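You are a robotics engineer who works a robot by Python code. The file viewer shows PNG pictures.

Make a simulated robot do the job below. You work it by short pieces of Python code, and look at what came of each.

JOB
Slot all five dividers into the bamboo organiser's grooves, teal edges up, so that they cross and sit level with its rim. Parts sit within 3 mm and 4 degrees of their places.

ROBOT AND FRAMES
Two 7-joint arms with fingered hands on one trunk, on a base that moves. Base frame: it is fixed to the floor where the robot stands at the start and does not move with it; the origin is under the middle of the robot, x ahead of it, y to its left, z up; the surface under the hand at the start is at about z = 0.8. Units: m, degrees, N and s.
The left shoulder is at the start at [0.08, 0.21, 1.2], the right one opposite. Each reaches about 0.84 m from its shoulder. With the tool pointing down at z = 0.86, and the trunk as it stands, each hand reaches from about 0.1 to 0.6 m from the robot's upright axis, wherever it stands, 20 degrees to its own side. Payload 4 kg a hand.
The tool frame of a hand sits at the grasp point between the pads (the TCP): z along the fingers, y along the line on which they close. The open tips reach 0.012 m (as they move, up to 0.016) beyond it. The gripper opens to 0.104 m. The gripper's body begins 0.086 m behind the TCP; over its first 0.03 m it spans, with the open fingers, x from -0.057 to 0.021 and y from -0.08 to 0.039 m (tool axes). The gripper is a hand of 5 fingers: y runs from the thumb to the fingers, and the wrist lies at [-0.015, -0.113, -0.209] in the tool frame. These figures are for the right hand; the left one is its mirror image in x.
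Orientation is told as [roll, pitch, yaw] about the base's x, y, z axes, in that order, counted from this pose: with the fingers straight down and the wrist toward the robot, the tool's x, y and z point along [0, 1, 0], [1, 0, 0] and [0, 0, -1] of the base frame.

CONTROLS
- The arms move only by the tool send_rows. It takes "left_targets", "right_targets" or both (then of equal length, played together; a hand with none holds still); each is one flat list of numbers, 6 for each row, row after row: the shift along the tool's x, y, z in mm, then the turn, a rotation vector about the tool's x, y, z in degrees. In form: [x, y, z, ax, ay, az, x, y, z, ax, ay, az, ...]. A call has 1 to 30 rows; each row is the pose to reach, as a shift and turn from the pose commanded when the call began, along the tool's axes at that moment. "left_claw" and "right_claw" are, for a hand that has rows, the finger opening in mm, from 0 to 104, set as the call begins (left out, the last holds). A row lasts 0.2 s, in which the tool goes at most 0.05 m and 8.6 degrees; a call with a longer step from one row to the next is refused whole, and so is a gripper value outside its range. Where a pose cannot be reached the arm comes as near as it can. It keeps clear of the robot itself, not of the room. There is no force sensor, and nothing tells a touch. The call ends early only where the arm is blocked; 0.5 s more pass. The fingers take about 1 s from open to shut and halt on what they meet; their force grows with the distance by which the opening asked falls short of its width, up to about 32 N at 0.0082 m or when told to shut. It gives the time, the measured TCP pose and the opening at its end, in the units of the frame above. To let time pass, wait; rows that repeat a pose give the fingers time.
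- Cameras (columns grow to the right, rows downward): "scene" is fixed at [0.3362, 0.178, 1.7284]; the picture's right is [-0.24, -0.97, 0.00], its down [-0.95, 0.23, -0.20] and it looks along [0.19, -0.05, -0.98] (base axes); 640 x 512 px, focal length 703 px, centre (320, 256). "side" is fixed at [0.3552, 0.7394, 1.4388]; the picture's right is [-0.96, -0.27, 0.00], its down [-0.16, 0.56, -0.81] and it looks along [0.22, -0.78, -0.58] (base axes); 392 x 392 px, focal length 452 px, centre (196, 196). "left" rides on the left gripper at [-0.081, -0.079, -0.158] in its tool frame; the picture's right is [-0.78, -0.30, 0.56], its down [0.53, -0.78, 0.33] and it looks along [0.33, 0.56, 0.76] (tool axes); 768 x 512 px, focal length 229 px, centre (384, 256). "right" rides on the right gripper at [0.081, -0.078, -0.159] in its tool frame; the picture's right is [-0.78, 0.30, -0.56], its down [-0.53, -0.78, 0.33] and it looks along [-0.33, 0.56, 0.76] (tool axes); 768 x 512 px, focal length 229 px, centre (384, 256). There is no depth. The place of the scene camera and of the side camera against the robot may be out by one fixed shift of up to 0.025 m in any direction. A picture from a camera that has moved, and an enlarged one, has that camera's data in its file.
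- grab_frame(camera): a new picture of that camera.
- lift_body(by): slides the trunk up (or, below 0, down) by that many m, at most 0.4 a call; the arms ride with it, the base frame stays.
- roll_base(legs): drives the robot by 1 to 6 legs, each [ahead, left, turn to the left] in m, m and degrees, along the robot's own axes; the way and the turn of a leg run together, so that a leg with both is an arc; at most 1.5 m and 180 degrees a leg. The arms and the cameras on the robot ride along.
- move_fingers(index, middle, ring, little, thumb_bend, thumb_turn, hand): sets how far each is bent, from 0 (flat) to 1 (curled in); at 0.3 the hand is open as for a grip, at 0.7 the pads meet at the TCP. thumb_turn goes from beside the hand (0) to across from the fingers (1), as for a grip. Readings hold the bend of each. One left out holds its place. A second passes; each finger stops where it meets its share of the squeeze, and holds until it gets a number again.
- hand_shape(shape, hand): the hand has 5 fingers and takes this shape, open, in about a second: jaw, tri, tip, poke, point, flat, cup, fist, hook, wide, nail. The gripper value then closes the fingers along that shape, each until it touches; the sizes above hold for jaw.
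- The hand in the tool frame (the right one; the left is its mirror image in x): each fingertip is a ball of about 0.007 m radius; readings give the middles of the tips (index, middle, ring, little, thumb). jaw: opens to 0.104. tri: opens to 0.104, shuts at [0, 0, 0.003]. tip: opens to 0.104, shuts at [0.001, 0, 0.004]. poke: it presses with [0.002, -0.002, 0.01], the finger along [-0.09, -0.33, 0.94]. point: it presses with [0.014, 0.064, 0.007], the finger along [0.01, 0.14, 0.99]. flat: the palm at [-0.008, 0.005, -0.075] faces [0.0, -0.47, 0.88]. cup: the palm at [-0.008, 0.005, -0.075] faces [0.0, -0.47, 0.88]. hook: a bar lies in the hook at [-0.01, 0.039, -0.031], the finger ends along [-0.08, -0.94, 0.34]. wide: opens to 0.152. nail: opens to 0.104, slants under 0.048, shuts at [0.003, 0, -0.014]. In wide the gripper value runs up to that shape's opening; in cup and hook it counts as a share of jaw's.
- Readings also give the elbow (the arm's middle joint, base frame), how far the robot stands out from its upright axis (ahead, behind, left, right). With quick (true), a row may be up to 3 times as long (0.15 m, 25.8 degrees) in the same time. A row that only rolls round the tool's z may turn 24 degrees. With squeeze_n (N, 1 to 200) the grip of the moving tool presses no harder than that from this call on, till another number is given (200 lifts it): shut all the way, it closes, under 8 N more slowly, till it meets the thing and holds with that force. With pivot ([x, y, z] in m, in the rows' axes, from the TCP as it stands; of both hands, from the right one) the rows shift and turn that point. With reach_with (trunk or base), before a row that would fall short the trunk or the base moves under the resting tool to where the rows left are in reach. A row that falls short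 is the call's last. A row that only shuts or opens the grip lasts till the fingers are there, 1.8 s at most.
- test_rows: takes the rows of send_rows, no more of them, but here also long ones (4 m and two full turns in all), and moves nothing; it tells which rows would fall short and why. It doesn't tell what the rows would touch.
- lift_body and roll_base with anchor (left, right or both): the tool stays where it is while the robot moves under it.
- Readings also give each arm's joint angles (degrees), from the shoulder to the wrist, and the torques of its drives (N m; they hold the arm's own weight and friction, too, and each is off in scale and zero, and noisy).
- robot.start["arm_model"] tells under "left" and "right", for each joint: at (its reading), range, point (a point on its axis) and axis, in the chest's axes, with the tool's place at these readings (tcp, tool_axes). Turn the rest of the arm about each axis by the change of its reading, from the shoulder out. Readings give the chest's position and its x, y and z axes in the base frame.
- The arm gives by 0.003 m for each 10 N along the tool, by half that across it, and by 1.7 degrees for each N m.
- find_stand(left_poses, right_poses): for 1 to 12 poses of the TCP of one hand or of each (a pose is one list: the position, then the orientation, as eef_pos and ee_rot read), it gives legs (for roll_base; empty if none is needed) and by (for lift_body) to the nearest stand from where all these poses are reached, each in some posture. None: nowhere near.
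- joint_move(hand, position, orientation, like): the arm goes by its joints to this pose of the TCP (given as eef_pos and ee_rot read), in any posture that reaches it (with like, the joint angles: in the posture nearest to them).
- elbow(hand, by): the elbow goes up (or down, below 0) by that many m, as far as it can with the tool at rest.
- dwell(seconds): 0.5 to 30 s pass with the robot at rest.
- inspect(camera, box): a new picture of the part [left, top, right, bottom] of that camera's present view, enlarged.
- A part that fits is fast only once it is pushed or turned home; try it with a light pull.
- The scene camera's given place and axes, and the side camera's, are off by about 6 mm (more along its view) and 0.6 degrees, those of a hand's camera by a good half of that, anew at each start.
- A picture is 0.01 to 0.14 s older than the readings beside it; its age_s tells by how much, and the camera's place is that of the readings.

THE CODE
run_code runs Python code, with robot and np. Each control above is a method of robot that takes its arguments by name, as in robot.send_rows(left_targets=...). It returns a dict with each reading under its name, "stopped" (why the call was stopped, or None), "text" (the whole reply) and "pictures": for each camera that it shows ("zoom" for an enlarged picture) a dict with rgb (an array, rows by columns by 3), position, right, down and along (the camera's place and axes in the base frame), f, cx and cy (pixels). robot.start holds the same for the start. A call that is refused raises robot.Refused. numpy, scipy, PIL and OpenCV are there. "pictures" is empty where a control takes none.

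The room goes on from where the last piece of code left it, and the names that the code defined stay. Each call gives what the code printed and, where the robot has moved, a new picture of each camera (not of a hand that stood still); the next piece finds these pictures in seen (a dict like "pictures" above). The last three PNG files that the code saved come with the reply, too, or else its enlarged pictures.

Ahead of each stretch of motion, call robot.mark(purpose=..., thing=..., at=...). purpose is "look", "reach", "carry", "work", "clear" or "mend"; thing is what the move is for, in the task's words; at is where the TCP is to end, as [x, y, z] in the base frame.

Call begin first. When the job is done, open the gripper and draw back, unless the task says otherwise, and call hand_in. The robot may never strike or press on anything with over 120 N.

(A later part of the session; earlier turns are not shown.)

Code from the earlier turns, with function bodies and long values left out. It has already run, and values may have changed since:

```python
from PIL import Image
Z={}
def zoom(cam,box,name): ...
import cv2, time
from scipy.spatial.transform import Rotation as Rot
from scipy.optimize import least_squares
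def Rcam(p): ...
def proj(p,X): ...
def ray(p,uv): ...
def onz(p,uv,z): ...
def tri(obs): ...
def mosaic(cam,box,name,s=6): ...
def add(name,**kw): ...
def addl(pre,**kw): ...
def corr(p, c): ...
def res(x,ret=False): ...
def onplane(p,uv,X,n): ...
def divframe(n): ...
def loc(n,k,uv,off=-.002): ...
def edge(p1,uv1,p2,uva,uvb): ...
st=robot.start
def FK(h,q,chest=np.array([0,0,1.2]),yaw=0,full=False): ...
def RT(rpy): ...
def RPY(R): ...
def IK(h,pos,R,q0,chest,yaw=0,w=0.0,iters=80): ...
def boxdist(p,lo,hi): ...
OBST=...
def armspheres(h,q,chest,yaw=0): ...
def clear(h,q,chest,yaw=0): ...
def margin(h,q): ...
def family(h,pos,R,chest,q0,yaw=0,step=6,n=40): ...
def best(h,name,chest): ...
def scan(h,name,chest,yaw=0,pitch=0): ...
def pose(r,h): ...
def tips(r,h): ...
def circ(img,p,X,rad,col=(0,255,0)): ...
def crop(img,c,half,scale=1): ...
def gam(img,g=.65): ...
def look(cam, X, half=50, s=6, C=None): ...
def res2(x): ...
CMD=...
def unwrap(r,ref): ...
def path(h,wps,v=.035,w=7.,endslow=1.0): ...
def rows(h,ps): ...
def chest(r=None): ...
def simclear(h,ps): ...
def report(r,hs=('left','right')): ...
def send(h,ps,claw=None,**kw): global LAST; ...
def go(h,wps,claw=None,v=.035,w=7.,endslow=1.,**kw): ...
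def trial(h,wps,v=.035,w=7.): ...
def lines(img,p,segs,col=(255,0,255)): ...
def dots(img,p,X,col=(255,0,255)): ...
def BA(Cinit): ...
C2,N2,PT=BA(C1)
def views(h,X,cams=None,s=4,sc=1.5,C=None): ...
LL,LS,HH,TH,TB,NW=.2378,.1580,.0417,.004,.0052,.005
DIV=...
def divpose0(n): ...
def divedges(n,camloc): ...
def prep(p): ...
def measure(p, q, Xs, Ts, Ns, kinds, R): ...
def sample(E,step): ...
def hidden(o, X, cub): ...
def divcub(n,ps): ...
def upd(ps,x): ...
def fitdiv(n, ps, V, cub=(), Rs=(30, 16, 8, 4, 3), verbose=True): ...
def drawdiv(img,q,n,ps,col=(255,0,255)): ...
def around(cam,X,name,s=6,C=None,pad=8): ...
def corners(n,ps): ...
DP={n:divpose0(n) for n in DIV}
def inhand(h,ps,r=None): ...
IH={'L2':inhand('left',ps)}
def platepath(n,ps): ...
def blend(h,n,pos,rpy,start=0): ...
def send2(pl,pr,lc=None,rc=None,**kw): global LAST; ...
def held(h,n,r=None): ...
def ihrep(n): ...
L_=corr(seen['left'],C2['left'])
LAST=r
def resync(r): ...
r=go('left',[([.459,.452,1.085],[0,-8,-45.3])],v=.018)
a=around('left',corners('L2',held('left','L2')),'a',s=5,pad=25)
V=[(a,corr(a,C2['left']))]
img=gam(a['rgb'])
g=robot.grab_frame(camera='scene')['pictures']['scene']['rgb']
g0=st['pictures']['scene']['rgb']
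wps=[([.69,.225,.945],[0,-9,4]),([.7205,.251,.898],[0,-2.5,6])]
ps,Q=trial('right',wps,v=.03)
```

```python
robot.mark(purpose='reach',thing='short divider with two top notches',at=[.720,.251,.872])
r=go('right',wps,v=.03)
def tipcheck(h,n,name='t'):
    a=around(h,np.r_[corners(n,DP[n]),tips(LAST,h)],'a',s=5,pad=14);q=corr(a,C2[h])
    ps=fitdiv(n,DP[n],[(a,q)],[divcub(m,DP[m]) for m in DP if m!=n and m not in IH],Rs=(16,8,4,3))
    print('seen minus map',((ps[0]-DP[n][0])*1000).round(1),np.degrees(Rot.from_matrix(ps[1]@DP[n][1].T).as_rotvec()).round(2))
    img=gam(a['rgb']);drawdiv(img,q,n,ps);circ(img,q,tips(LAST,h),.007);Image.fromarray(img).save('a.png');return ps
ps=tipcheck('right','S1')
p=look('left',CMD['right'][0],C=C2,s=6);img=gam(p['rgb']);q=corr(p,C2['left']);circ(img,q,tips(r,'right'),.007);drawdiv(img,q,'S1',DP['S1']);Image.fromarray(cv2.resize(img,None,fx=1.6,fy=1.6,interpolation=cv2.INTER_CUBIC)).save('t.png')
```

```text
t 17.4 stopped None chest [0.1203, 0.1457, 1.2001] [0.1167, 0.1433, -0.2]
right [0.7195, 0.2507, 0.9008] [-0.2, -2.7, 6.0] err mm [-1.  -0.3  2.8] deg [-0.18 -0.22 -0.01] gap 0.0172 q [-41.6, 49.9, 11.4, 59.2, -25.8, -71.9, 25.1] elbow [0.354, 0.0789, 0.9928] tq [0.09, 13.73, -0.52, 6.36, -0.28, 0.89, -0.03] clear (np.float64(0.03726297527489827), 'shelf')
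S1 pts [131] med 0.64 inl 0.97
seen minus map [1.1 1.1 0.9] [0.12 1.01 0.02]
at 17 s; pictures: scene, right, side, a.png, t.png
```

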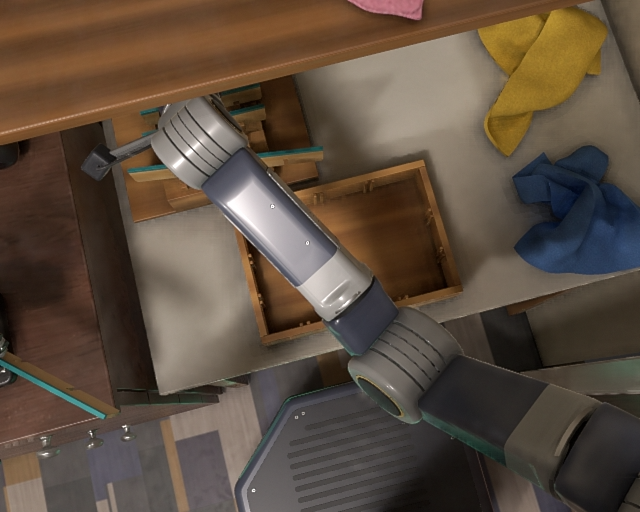

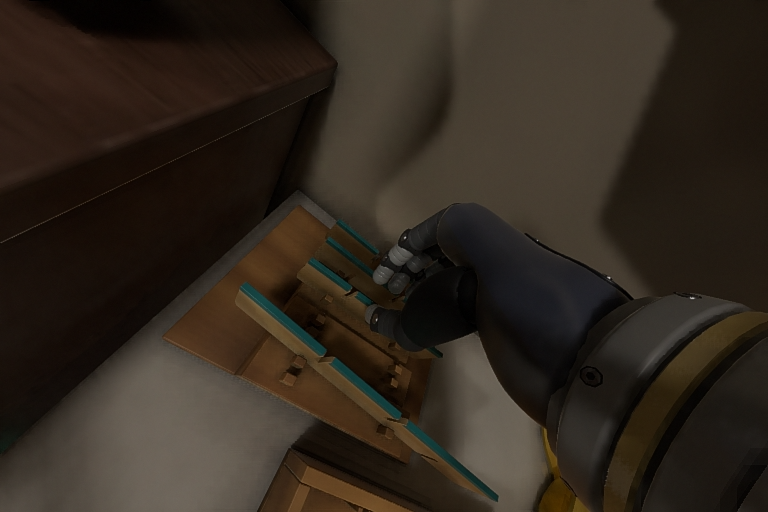

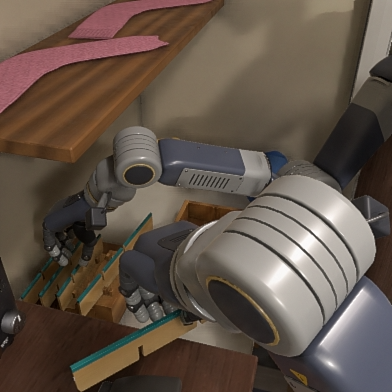

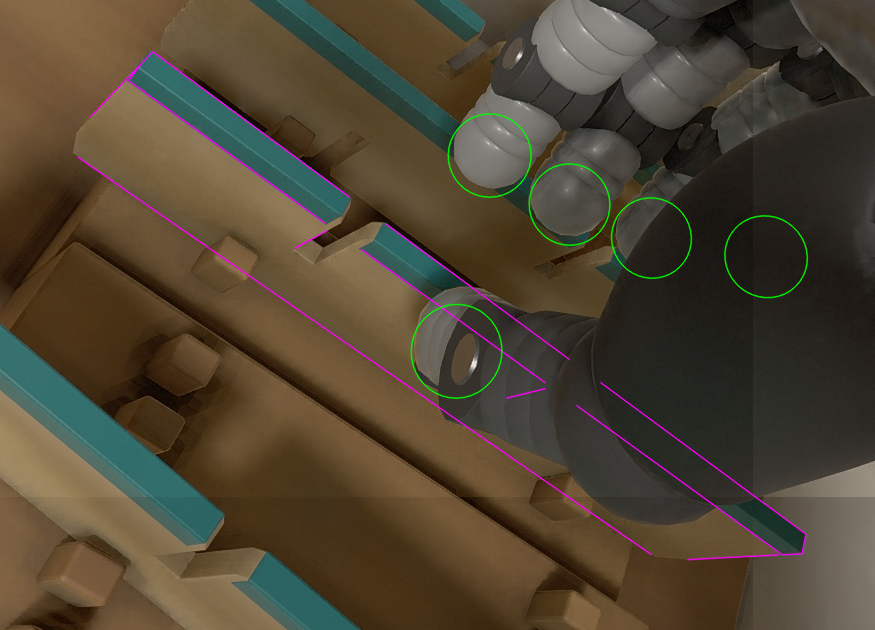

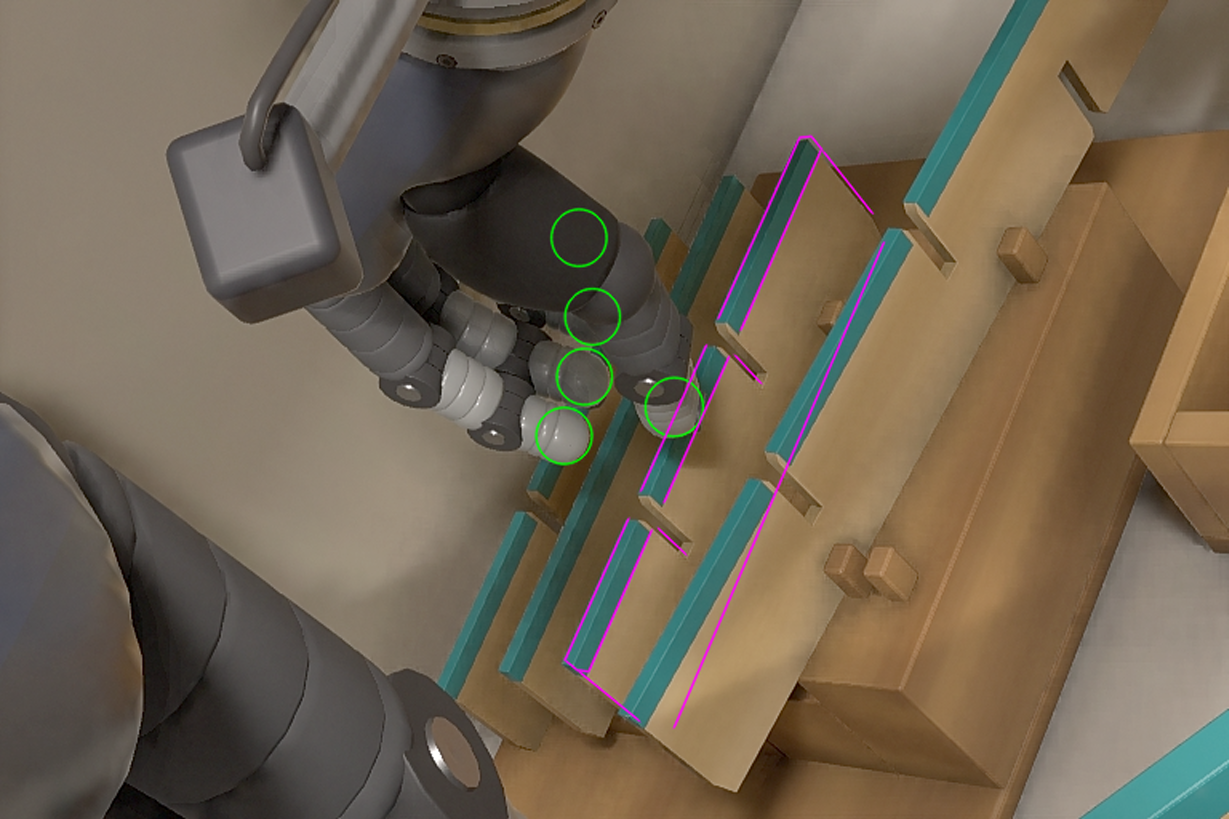

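```python
r=go('right',[([.7208,.251,.869],[0,-2.5,6])],claw=14,v=.013)
r=send('right',[CMD['right']],claw=0,squeeze_n=15)
print(r['right_fingertips'],r['right_bend'])
ps=tipcheck('right','S1');IH['S1']=inhand('right',ps);ihrep('S1')
Lnow=corr(robot.grab_frame(camera='left')['pictures']['left'],C2['left'])
print('bracket foot',tri([(Lnow,(293,192)),(L_,(222,230))]),'top',tri([(Lnow,(270,160)),(L_,(172,192))]))
```

```text
t 18.9 stopped None chest [0.1203, 0.1456, 1.2001] [0.1167, 0.1433, -0.2]
right [0.7198, 0.2511, 0.8701] [-0.2, -2.8, 6.0] err mm [-1.   0.1  1.1] deg [-0.17 -0.32 -0.01] gap 0.0148 q [-41.4, 47.7, 11.3, 56.8, -26.0, -67.7, 27.0] elbow [0.3535, 0.0741, 0.987] tq [0.0, 14.41, -0.55, 6.28, -0.35, 0.75, -0.02] clear (np.float64(0.06766344075836331), 'shelf')
t 20.0 stopped None chest [0.1204, 0.1456, 1.2001] [0.1167, 0.1433, -0.2]
right [0.72, 0.2511, 0.8703] [-0.2, -2.8, 6.0] err mm [-0.8  0.1  1.3] deg [-0.17 -0.32 -0.01] gap 0.0 q [-41.4, 47.8, 11.3, 56.8, -26.0, -67.8, 26.9] elbow [0.3535, 0.0741, 0.987] tq [0.09, 13.64, -0.63, 6.15, -0.3, 0.72, 0.01] clear (np.float64(0.06679314152793786), 'shelf')
[[0.0061, 0.0084, 0.0048], [-0.0109, 0.0061, 0.0026], [-0.0281, 0.0039, 0.0007], [-0.0423, 0.0042, -0.0122], [-0.0006, -0.0069, 0.0027]] [0.7, 0.7, 0.7, 0.71, 0.7, 1.0]
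S1 pts [128] med 0.6 inl 0.92
seen minus map [-1.4  2.4 -0.4] [ 0.03 -1.98 -0.67]
S1 in hand [-16.6  -3.1  -6.9] rot about tool xyz [-0.21 -0.14  6.5 ]
bracket foot (array([0.83195141, 0.30776562, 1.07582317]), [0.00037307380017658425, 0.0003730738001768493]) top (array([0.77339357, 0.29559967, 1.16638219]), [0.01596400137805306, 0.015964001378052893])
at 20 s; pictures: scene, right, side, a.png
```

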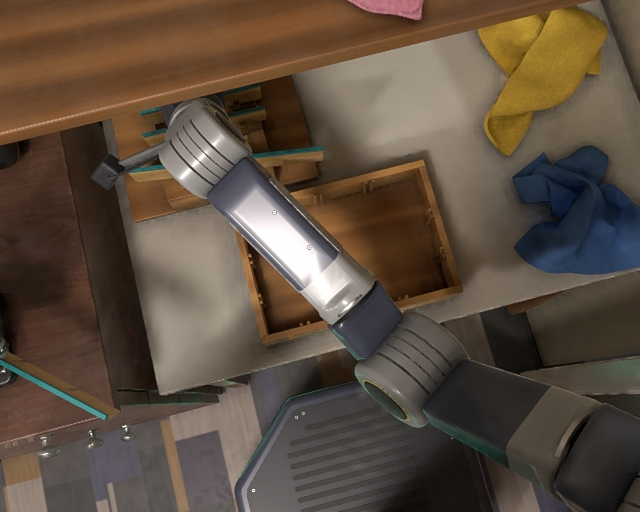

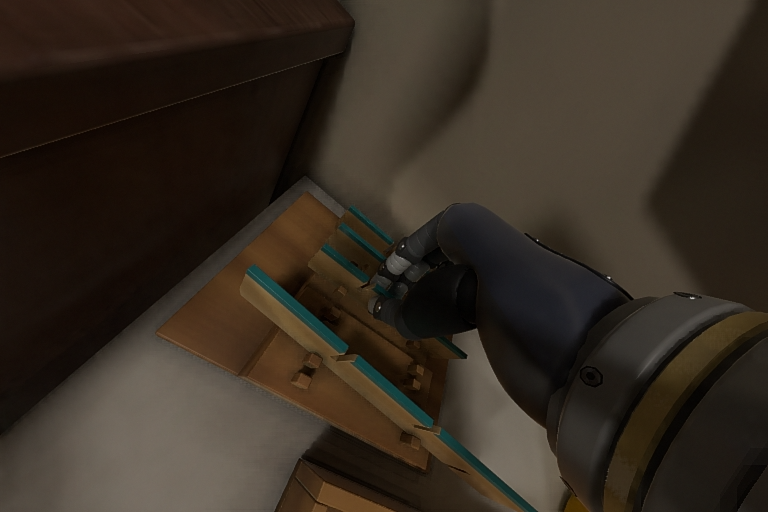

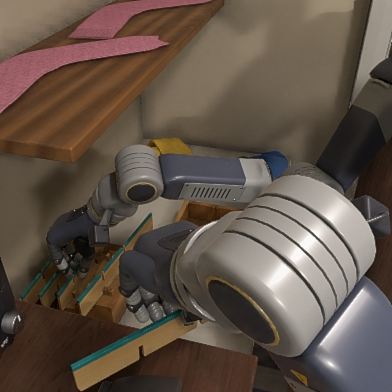

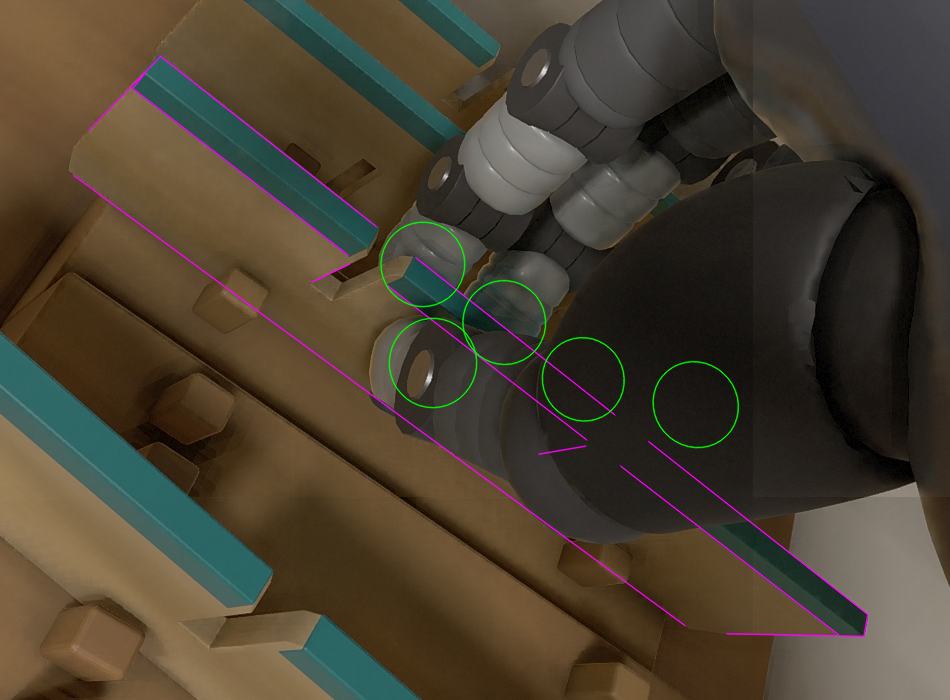

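```python
OBST['bracket']=([.70,.29,1.07],[.84,.325,1.19])
BP=dict(a=.0798,b=.1197,t=.0087,d=.004,w=.004,g=.005,x0=.0177,x1=-.0340,y0=.0717,y1=.0137,y2=-.0540,h=.0417)
BOX=(np.array([.5185,.0989,.8512]),Rot.from_euler('z',.25,degrees=True).as_matrix())
def boxcubs(B=None):
    B=B or BP;a,b,t,d,w,g,h=[B[k] for k in 'abtdwgh']
    W=[((a,-b-t,-.05),(a+t,b+t,0)),((-a-t,-b-t,-.05),(-a,b+t,0)),((-a,b,-.05),(a,b+t,0)),((-a,-b-t,-.05),(a,-b,0))];Rb=[]
    for y in(B['y0'],B['y1'],B['y2']):
        for s in(1,-1):
            c=y+s*(g+w)/2;Rb+=[((a-d,c-w/2,-h),(a,c+w/2,0),0,-1),((-a,c-w/2,-h),(-a+d,c+w/2,0),0,1)]
    for x in(B['x0'],B['x1']):
        for s in(1,-1):
            c=x+s*(g+w)/2;Rb+=[((c-w/2,b-d,-h),(c+w/2,b,0),1,-1),((c-w/2,-b,-h),(c+w/2,-b+d,0),1,1)]
    return W,Rb
BEV=.0002
def boxedges(cl,B=None):
    B=B or BP;a,b,t,h=B['a'],B['b'],B['t'],B['h'];E=[];W,Rb=boxcubs(B);e=BEV
    # rim edges that are silhouettes from this camera
    for s in(1,-1):
        if s*cl[0]<a+t: E.append(((s*(a+t-e),-b,-e),(s*(a+t-e),b,-e),'any',(s,0,0)))
        if s*cl[1]<b+t: E.append(((-a,s*(b+t-e),-e),(a,s*(b+t-e),-e),'any',(0,s,0)))
        E.append(((s*(a+e),-b+.004,-e),(s*(a+e),b-.004,-e),'any',(-s,0,0)))
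        E.append(((-a+.004,s*(b+e),-e),(a-.004,s*(b+e),-e),'any',(0,-s,0)))
    for lo,hi,ax,sg in Rb:
        lo=np.array(lo)+e;hi=np.array(hi)-e;o=1-ax;fr=(hi if sg>0 else lo)[ax];bk=(lo if sg>0 else hi)[ax]
        def P3(u,v,z): p=np.zeros(3);p[ax]=u;p[o]=v;p[2]=z;return p
        for s,v in((-1,lo[o]),(1,hi[o])):
            nn=np.zeros(3);nn[o]=s;sidevis=(cl[o]-v)*s>0;frontvis=(cl[ax]-fr)*sg>0
            E.append((P3(bk+sg*.0008,v,-e),P3(fr-sg*.0006,v,-e),'any',nn))
            if sidevis!=frontvis: E.append((P3(fr,v,-.002),P3(fr,v,-.03),'any',nn))
        nn=np.zeros(3);nn[ax]=sg;E.append((P3(fr,lo[o]+.0006,-e),P3(fr,hi[o]-.0006,-e),'any',nn))
    return E
def boxocc(bx): W,Rb=boxcubs();return [(bx[0],bx[1],np.array(c[0])+.0003,np.array(c[1])-.0003) for c in W+Rb]
def sample2(E,step):
    X=[];T=[];N=[];K=[];I=[]
    for i,(a,b,k,nn) in enumerate(E):
        a=np.array(a,float);b=np.array(b,float);L=np.linalg.norm(b-a);m=max(3,int(L/step))
        for s_ in (np.arange(m)+.5)/m: X.append(a+(b-a)*s_);T.append((b-a)/L);N.append(nn);K.append(k);I.append((i,s_))
    return np.array(X),np.array(T),np.array(N,float),np.array(K),np.array(I)
def boxmeas(p,q,bx,R,cub=()):
    cl=(q['position']-bx[0])@bx[1];X,T,N,K,I=sample2(boxedges(cl),.004);Xw=X@bx[1].T+bx[0]
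    v=~hidden(q['position'],Xw,boxocc(bx)+list(cub));X,T,N,K,I,Xw=X[v],T[v],N[v],K[v],I[v],Xw[v]
    u,nr,sg=measure(p,q,Xw,T@bx[1].T,N@bx[1].T,K,R);g=sg>0
    return cl,X[g],u[g],nr[g],I[g]
def drawbox(img,q,bx,col=(0,255,255),cub=()):
    cl=(q['position']-bx[0])@bx[1];E=boxedges(cl);mid=np.array([(np.array(a)*.7+np.array(b)*.3) for a,b,k,n in E])@bx[1].T+bx[0];v=~hidden(q['position'],mid,boxocc(bx)+list(cub))
    lines(img,q,[(bx[0]+bx[1]@a,bx[0]+bx[1]@b) for (a,b,k,n),vv in zip(E,v) if vv],col)
VB={k:corr(Z[k],C2[Z[k]['cam']]+N2.get(Z[k].get('pid'),0)) for k in['S0box','R0box','L0box','D0all','R1all']}
keys=['a','b','t','d','w','g','x0','x1','y0','y1','y2']
for R in(7,4,3):
    M={k:boxmeas(Z[k],q,BOX,R) for k,q in VB.items()}
    def f(x,ret=False):
        B=dict(BP);B.update({k:BP[k]+x[i] for i,k in enumerate(keys)});o=[];bx=upd(BOX,np.r_[x[11:14],0,0,x[14]]);Qs={}
        for j,(k,(cl,X,u,nr,I)) in enumerate(M.items()):
            E=boxedges(cl,B)
            if len(E)!=len(boxedges(cl)): E=boxedges(cl)
            A_=np.array([e[0] for e in E],float);B_=np.array([e[1] for e in E],float);i=I[:,0].astype(int);Xn=A_[i]+(B_[i]-A_[i])*I[:,1:]
            c=x[15+6*j:21+6*j];q=corr(VB[k],c);Qs[k]=q;o.append(((proj(q,Xn@bx[1].T+bx[0])-u)*nr).sum(1));o.append(c/np.array([.0003]*3+[.001]*3)*(.3 if k=='R1all' else 1))
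        return (B,bx,Qs,o) if ret else np.concatenate(o)
    s=least_squares(f,np.zeros(15+6*len(M)),loss='cauchy',f_scale=1,x_scale=1e-3,max_nfev=15)
    BP,BOX,VB,o=f(s.x,True);print([ (len(e),np.median(np.abs(e)).round(2)) for e in o[::2]])
print({k:round(v*1000,2) for k,v in BP.items()},BOX[0],np.degrees(Rot.from_matrix(BOX[1]).as_rotvec()))
for k,nm in(('S0box','a'),('R1all','b')):
    img=gam(Z[k]['rgb'],.8);drawbox(img,VB[k],BOX);Image.fromarray(img if k=='S0box' else img[500:]).save(nm+'.png')
```

```text
[(624, np.float64(0.32)), (621, np.float64(0.25)), (552, np.float64(0.39)), (440, np.float64(0.21)), (591, np.float64(0.23))]
[(624, np.float64(0.32)), (615, np.float64(0.24)), (547, np.float64(0.38)), (426, np.float64(0.21)), (593, np.float64(0.21))]
[(624, np.float64(0.32)), (614, np.float64(0.24)), (547, np.float64(0.39)), (424, np.float64(0.21)), (593, np.float64(0.21))]
{'a': np.float64(79.62), 'b': np.float64(119.53), 't': np.float64(9.09), 'd': np.float64(3.91), 'w': np.float64(3.95), 'g': np.float64(5.01), 'x0': np.float64(17.84), 'x1': np.float64(-33.93), 'y0': np.float64(71.76), 'y1': np.float64(13.96), 'y2': np.float64(-53.73), 'h': 41.7} [0.51837681 0.09981699 0.85258309] [0.         0.         0.18902529]
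at 20 s; pictures: a.png, b.png
```

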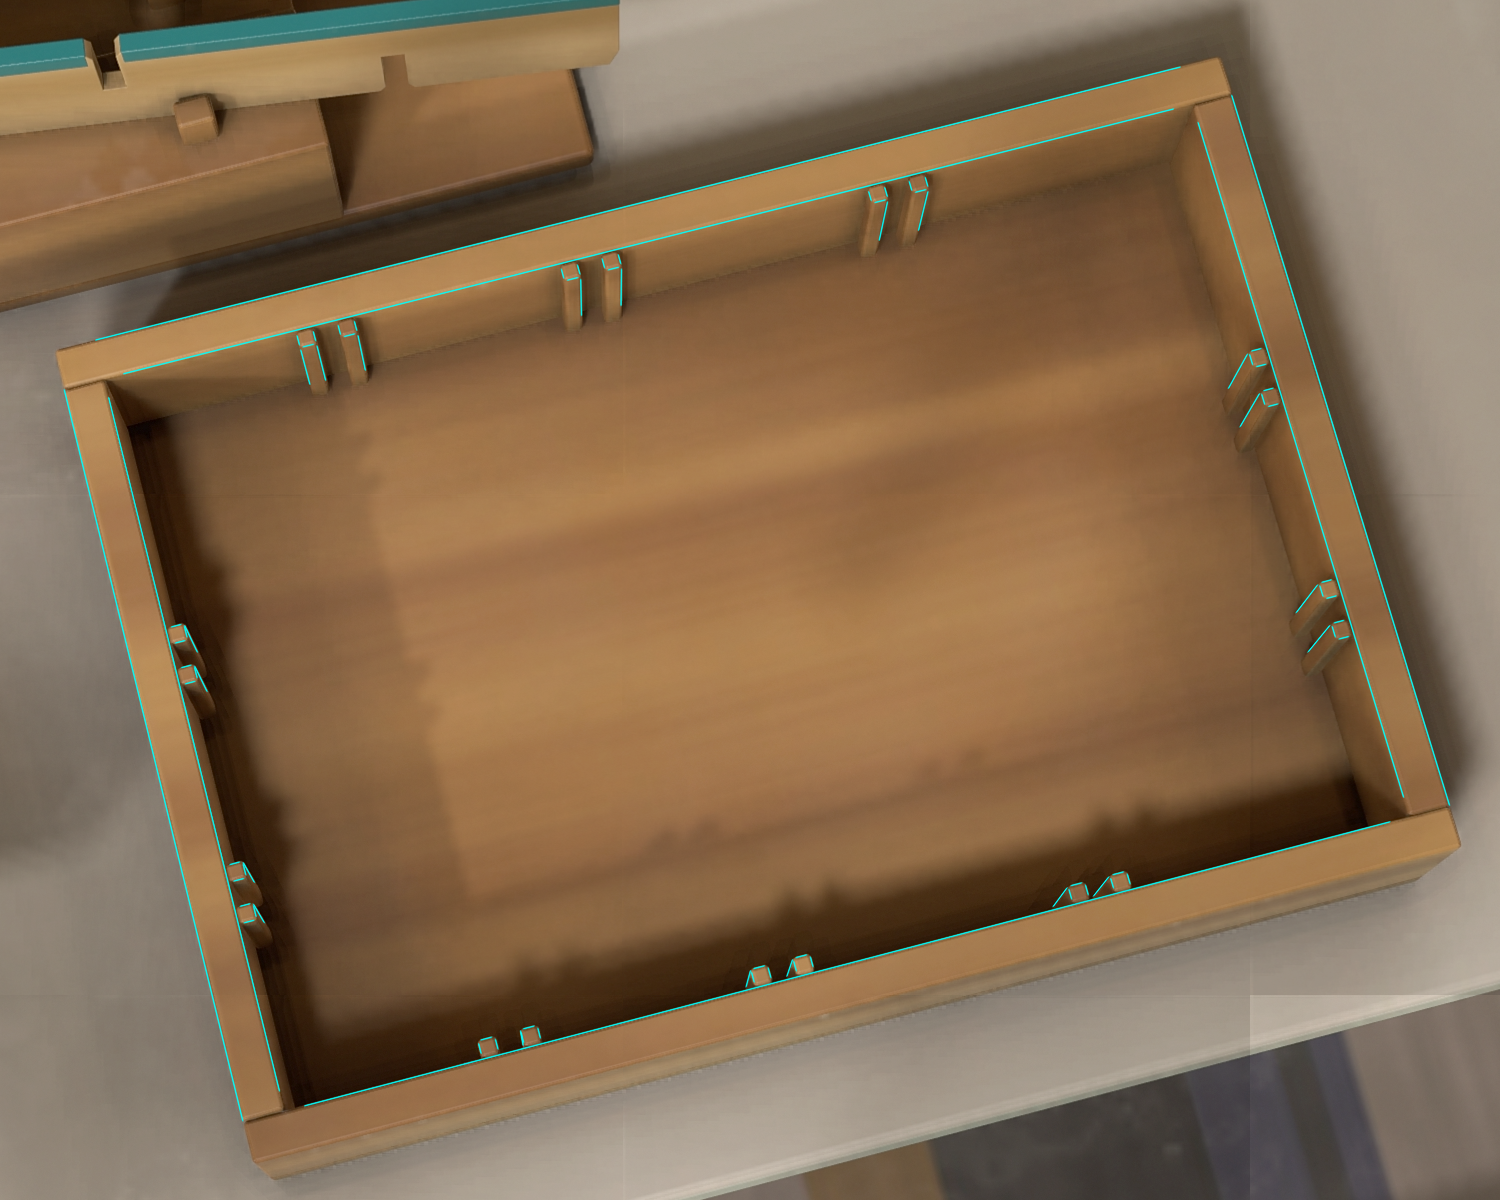

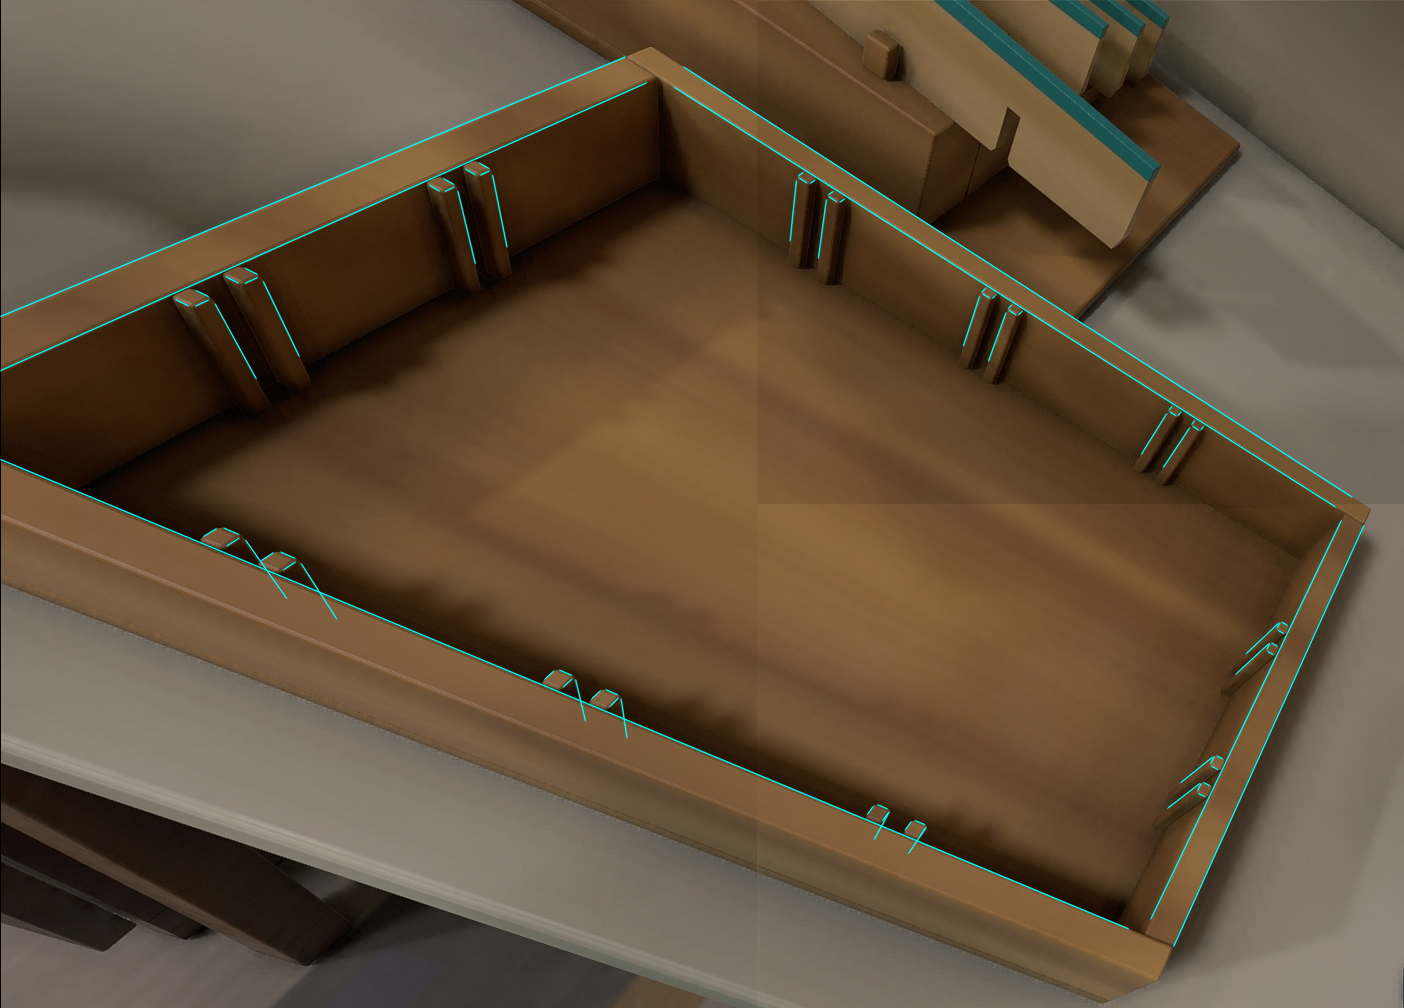

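```python
BOXfit=BOX;BOX=(np.array([.5185,.0989,.8512]),Rot.from_euler('z',.22,degrees=True).as_matrix())
def regauge(q):
    G=BOX[1]@BOXfit[1].T;o={k:G@q[k] for k in('right','down','along')};o['position']=BOX[0]+G@(q['position']-BOXfit[0]);return o
FIX={'scene':regauge(VB['S0box']),'side':regauge(VB['D0all'])}
def fixed(p): q=dict(p);q.update(FIX[p['cam']]);return q
SLOT={'S1':((0,BP['y0']),0),'L1':((BP['x1'],0),90),'S2':((0,BP['y1']),0),'S3':((0,BP['y2']),180),'L2':((BP['x0'],0),90)}
def target(n,up=0):
    (x,y),a=SLOT[n];return BOX[0]+BOX[1]@np.array([x,y,up]),BOX[1]@Rot.from_euler('z',a,degrees=True).as_matrix()
def tcpfor(n,ps):
    t,B=IH[n];R=ps[1]@B.T;return ps[0]-R@t,R
def wp(ps,yawref): return (ps[0],unwrap(RPY(ps[1]),yawref))
IH['S1']=(np.array([-.0175,-.0022,-.0069]),IH['S1'][1])
hv=wp(tcpfor('S1',target('S1',HH+.007)),96);print(hv)
wps=[([.7208,.251,.889],[0,-2.5,6]),([.718,.25,.925],[0,-9,6]),([.705,.247,.956],[0,-13,8]),([.61,.215,.962],[0,-8,42]),(hv[0]+[.012,.003,.035],hv[1]-[0,1,6]),hv]
ps,Q=trial('right',wps,v=.026);print(Q.round(3))
for c_ in platepath('S1',ps): print(c_[[1,3]].round(3).tolist())
```

```text
(array([0.50057194, 0.17077475, 0.89303877]), array([ 0.15145322,  0.1966404 , 96.71984984]))
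19 rows
[(51, 'bracket', 47, np.float64(0.0)), (43, 'shelf', 44, np.float64(0.0)), (34, 'bracket', 44, np.float64(0.0)), (30, 'shelf', 43, np.float64(0.0)), (33, 'bracket', 41, np.float64(0.0)), (42, 'shelf', 38, np.float64(0.0)), (46, 'shelf', 35, np.float64(0.0)), (48, 'shelf', 32, np.float64(0.0)), (50, 'shelf', 28, np.float64(0.0)), (51, 'shelf', 24, np.float64(0.0)), (50, 'shelf', 20, np.float64(0.0)), (48, 'shelf', 17, np.float64(0.0)), (46, 'shelf', 13, np.float64(0.0)), (44, 'shelf', 10, np.float64(0.0)), (44, 'shelf', 8, np.float64(0.0)), (47, 'shelf', 6, np.float64(0.0)), (57, 'shelf', 7, np.float64(0.0)), (66, 'shelf', 9, np.float64(0.0)), (69, 'shelf', 11, np.float64(0.0))] [  -8.   27.  -18.   97.   45. -104.  -54.]
every row is in reach
right fingertips at the last pose, as now bent (base frame): [[0.493, 0.178, 0.889], [0.51, 0.178, 0.889], [0.527, 0.178, 0.892], [0.541, 0.18, 0.905], [0.501, 0.164, 0.89]]
[[  0.721   0.251   0.876  -0.     -2.5     6.   ]
 [  0.721   0.251   0.898   0.     -3.415   6.   ]
 [  0.718   0.25    0.925   0.     -8.975   6.   ]
 [  0.71    0.248   0.95    0.    -12.377   7.055]
 [  0.688   0.242   0.959   0.    -12.499  12.52 ]
 [  0.668   0.235   0.96    0.    -11.457  19.583]
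 [  0.649   0.229   0.961   0.    -10.364  26.638]
 [  0.63    0.222   0.962   0.     -9.264  33.693]
 [  0.613   0.216   0.962   0.     -8.185  40.751]
 [  0.597   0.21    0.961   0.006  -7.147  47.814]
 [  0.582   0.203   0.959   0.024  -6.117  54.879]
 [  0.568   0.197   0.956   0.048  -5.088  61.944]
 [  0.554   0.191   0.952   0.076  -4.057  69.009]
 [  0.54    0.185   0.947   0.105  -3.021  76.073]
 [  0.527   0.179   0.94    0.133  -1.972  83.135]
 [  0.514   0.174   0.929   0.151  -0.888  90.192]
 [  0.504   0.172   0.91    0.151  -0.144  94.763]
 [  0.501   0.171   0.897   0.151   0.123  96.316]
 [  0.501   0.171   0.893   0.151   0.197  96.72 ]]
[[0.723, 0.312, 0.842], [0.721, 0.154, 0.841]]
[[0.723, 0.312, 0.864], [0.722, 0.154, 0.863]]
[[0.724, 0.312, 0.891], [0.723, 0.154, 0.889]]
[[0.717, 0.31, 0.917], [0.719, 0.152, 0.914]]
[[0.689, 0.305, 0.926], [0.706, 0.148, 0.922]]
[[0.66, 0.297, 0.927], [0.696, 0.144, 0.924]]
[[0.633, 0.289, 0.928], [0.688, 0.141, 0.925]]
[[0.607, 0.28, 0.928], [0.679, 0.14, 0.926]]
[[0.582, 0.27, 0.928], [0.671, 0.139, 0.926]]
[[0.559, 0.259, 0.928], [0.664, 0.14, 0.926]]
[[0.538, 0.247, 0.925], [0.656, 0.142, 0.924]]
[[0.519, 0.235, 0.922], [0.649, 0.145, 0.921]]
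[[0.5, 0.221, 0.918], [0.641, 0.149, 0.917]]
[[0.483, 0.208, 0.912], [0.631, 0.153, 0.911]]
[[0.468, 0.194, 0.905], [0.621, 0.158, 0.905]]
[[0.453, 0.181, 0.894], [0.61, 0.164, 0.894]]
[[0.443, 0.173, 0.875], [0.601, 0.169, 0.875]]
[[0.44, 0.171, 0.863], [0.598, 0.17, 0.863]]
[[0.439, 0.17, 0.858], [0.597, 0.171, 0.858]]
at 20 s; pictures: scene, side
```

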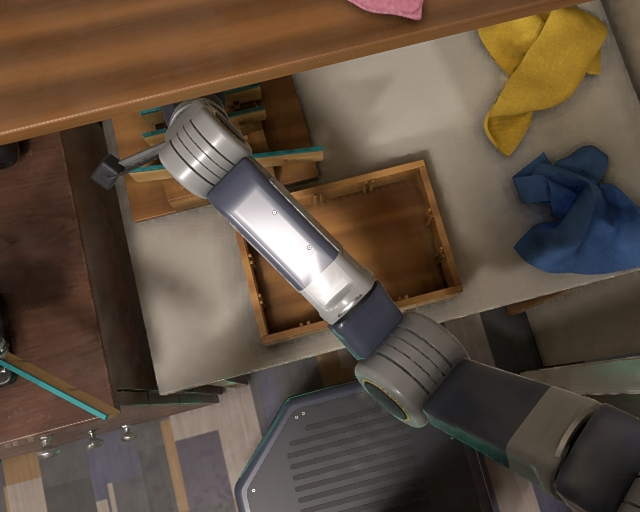

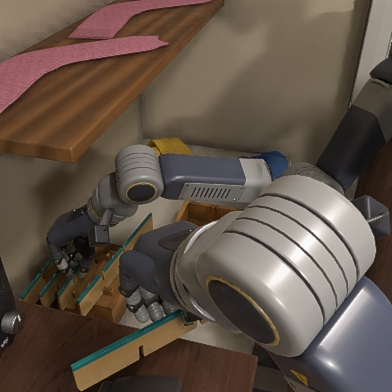

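```python
robot.mark(purpose='carry',thing='short divider with two top notches',at=[.5006,.1708,.8445])
r=go('right',wps,v=.026)
PLACED={}
def fitcam(p,q,cub=(),Rs=(20,12,6,4,3),prior=(.002,.004)):
    q0=q;c=np.zeros(6)
    for R in Rs:
        cl,X,u,nr,I=boxmeas(p,corr(q0,c),BOX,R,cub);Xw=X@BOX[1].T+BOX[0];fs=max(.8,R/5)
        def f(x):
            e=((proj(corr(q0,x),Xw)-u)*nr).sum(1);return np.r_[np.sign(e)*fs*np.sqrt(np.log1p((e/fs)**2)),x[:3]/prior[0],x[3:]/prior[1]]
        c=least_squares(f,c,x_scale=1e-3).x
    e=((proj(corr(q0,c),Xw)-u)*nr).sum(1)
    print(p['cam'],'box pts',len(e),'med',np.median(np.abs(e)).round(2),'inl',(np.abs(e)<1.5).mean().round(2),'corr',(c[:3]*1000).round(1),np.degrees(c[3:]).round(2))
    return corr(q0,c)
def boxcorners(): return np.array([[x,y,z] for x in(-.09,.09) for y in(-.13,.13) for z in(0,-.03)])@BOX[1].T+BOX[0]
def errs(n,ps):
    tp,tR=target(n);L=DIV[n][0];X=(np.array([[x,0,z] for x in(-L/2,L/2) for z in(-HH,0)])@ps[1].T+ps[0]-tp)@tR
    X[:,0]-=[-L/2,-L/2,L/2,L/2];X*=1000
    print(n,'[along, across, height over rim] end A bottom',X[0].round(2),'top',X[1].round(2),'| end B bottom',X[2].round(2),'top',X[3].round(2),'| rot',np.degrees(Rot.from_matrix(tR.T@ps[1]).as_rotvec()).round(2))
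    return X
def survey(h,n,cams=None,Rs=(24,14,8,4,3),init=None,show=True,sh=4):
    global VV
    ps=init or held(h,n);cub=[divcub(m,PLACED[m]) for m in PLACED if m!=n];VV=[]
    for cam in cams or[h,'scene','left' if h=='right' else 'side']:
        p=around(cam,np.r_[boxcorners(),corners(n,ps)],'m_'+cam,s=sh if cam==h else 6,pad=5)
        if cam in FIX:
            q=fixed(p);q2=fitcam(p,q,cub+[divcub(n,ps)],Rs=(5,3));mv=np.abs(proj(q2,boxcorners()[::2])-proj(q,boxcorners()[::2])).max();print('   box shift px',mv.round(1))
            if mv>1.2: q=q2
        else: q=fitcam(p,corr(p,C2[cam]),cub+[divcub(n,ps)])
        VV.append((p,q))
    occ=cub+boxocc(BOX)
    ps1=fitdiv(n,ps,VV[:1],occ,Rs=Rs);errs(n,ps1)
    ps=fitdiv(n,ps1,VV,occ,Rs=(8,4,3));errs(n,ps)
    if h: 
        IH[n]=inhand(h,ps);ihrep(n)
    if show: endviews(n,ps)
    return ps
def endviews(n,ps,half=110):
    tp,tR=target(n);L=DIV[n][0];rowsI=[]
    for e in(-1,1):
        t=[]
        for p,q in VV:
            img=gam(p['rgb'],.7);drawbox(img,q,BOX);drawdiv(img,q,n,ps);X=tp+tR@np.array([e*(L/2-.005),0,.004]);D=(X-q['position'])@q['along'];hf=int(max(30,.024*q['f']/D))
            t.append(cv2.resize(crop(img,proj(q,X)[0],hf),(480,480),interpolation=cv2.INTER_CUBIC))
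        rowsI.append(np.hstack(t))
    Image.fromarray(np.vstack(rowsI)).save('ends.png')
ps=survey('right','S1')
```

```text
t 24.3 stopped None chest [0.1202, 0.1446, 1.201] [0.1167, 0.1433, -0.2]
right [0.5006, 0.1706, 0.8939] [0.3, 0.3, 96.7] err mm [ 0.  -0.2  0.9] deg [-0.12  0.14 -0.02] gap 0.0 q [-27.7, 26.2, 8.6, 97.6, 34.3, -110.5, -60.9] elbow [0.2959, -0.0109, 0.9229] tq [-0.39, 8.66, 0.3, 5.04, 0.64, 0.49, 0.04] clear (np.float64(0.0686285539098157), 'shelf')
right box pts 319 med 0.64 inl 0.92 corr [0.6 3.2 1.1] [ 0.25  0.09 -0.04]
scene box pts 269 med 0.39 inl 0.93 corr [ 1.5 -0.1  0.4] [-0.01 -0.09  0.04]
   box shift px 1.1
left box pts 324 med 0.23 inl 0.98 corr [-0.7  0.   1.5] [0.13 0.17 0.05]
S1 pts [69] med 0.56 inl 0.77
S1 [along, across, height over rim] end A bottom [ 0.21 -0.98 10.91] top [-0.88  1.   52.55] | end B bottom [ 0.14 -2.86 15.13] top [-0.95 -0.87 56.77] | rot [-2.71 -1.51 -0.71]
S1 pts [68, 34, 23] med 0.63 inl 0.78
S1 [along, across, height over rim] end A bottom [ 0.85 -0.28  9.89] top [-1.18  1.69 51.5 ] | end B bottom [ 0.6  -4.27 17.75] top [-1.42 -2.31 59.35] | rot [-2.66 -2.82 -1.52]
S1 in hand [-16.1  -2.2 -12.8] rot about tool xyz [ 2.5  -2.94  8.01]
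at 24 s; pictures: scene, right, side, m_scene.png, m_left.png, ends.png
```

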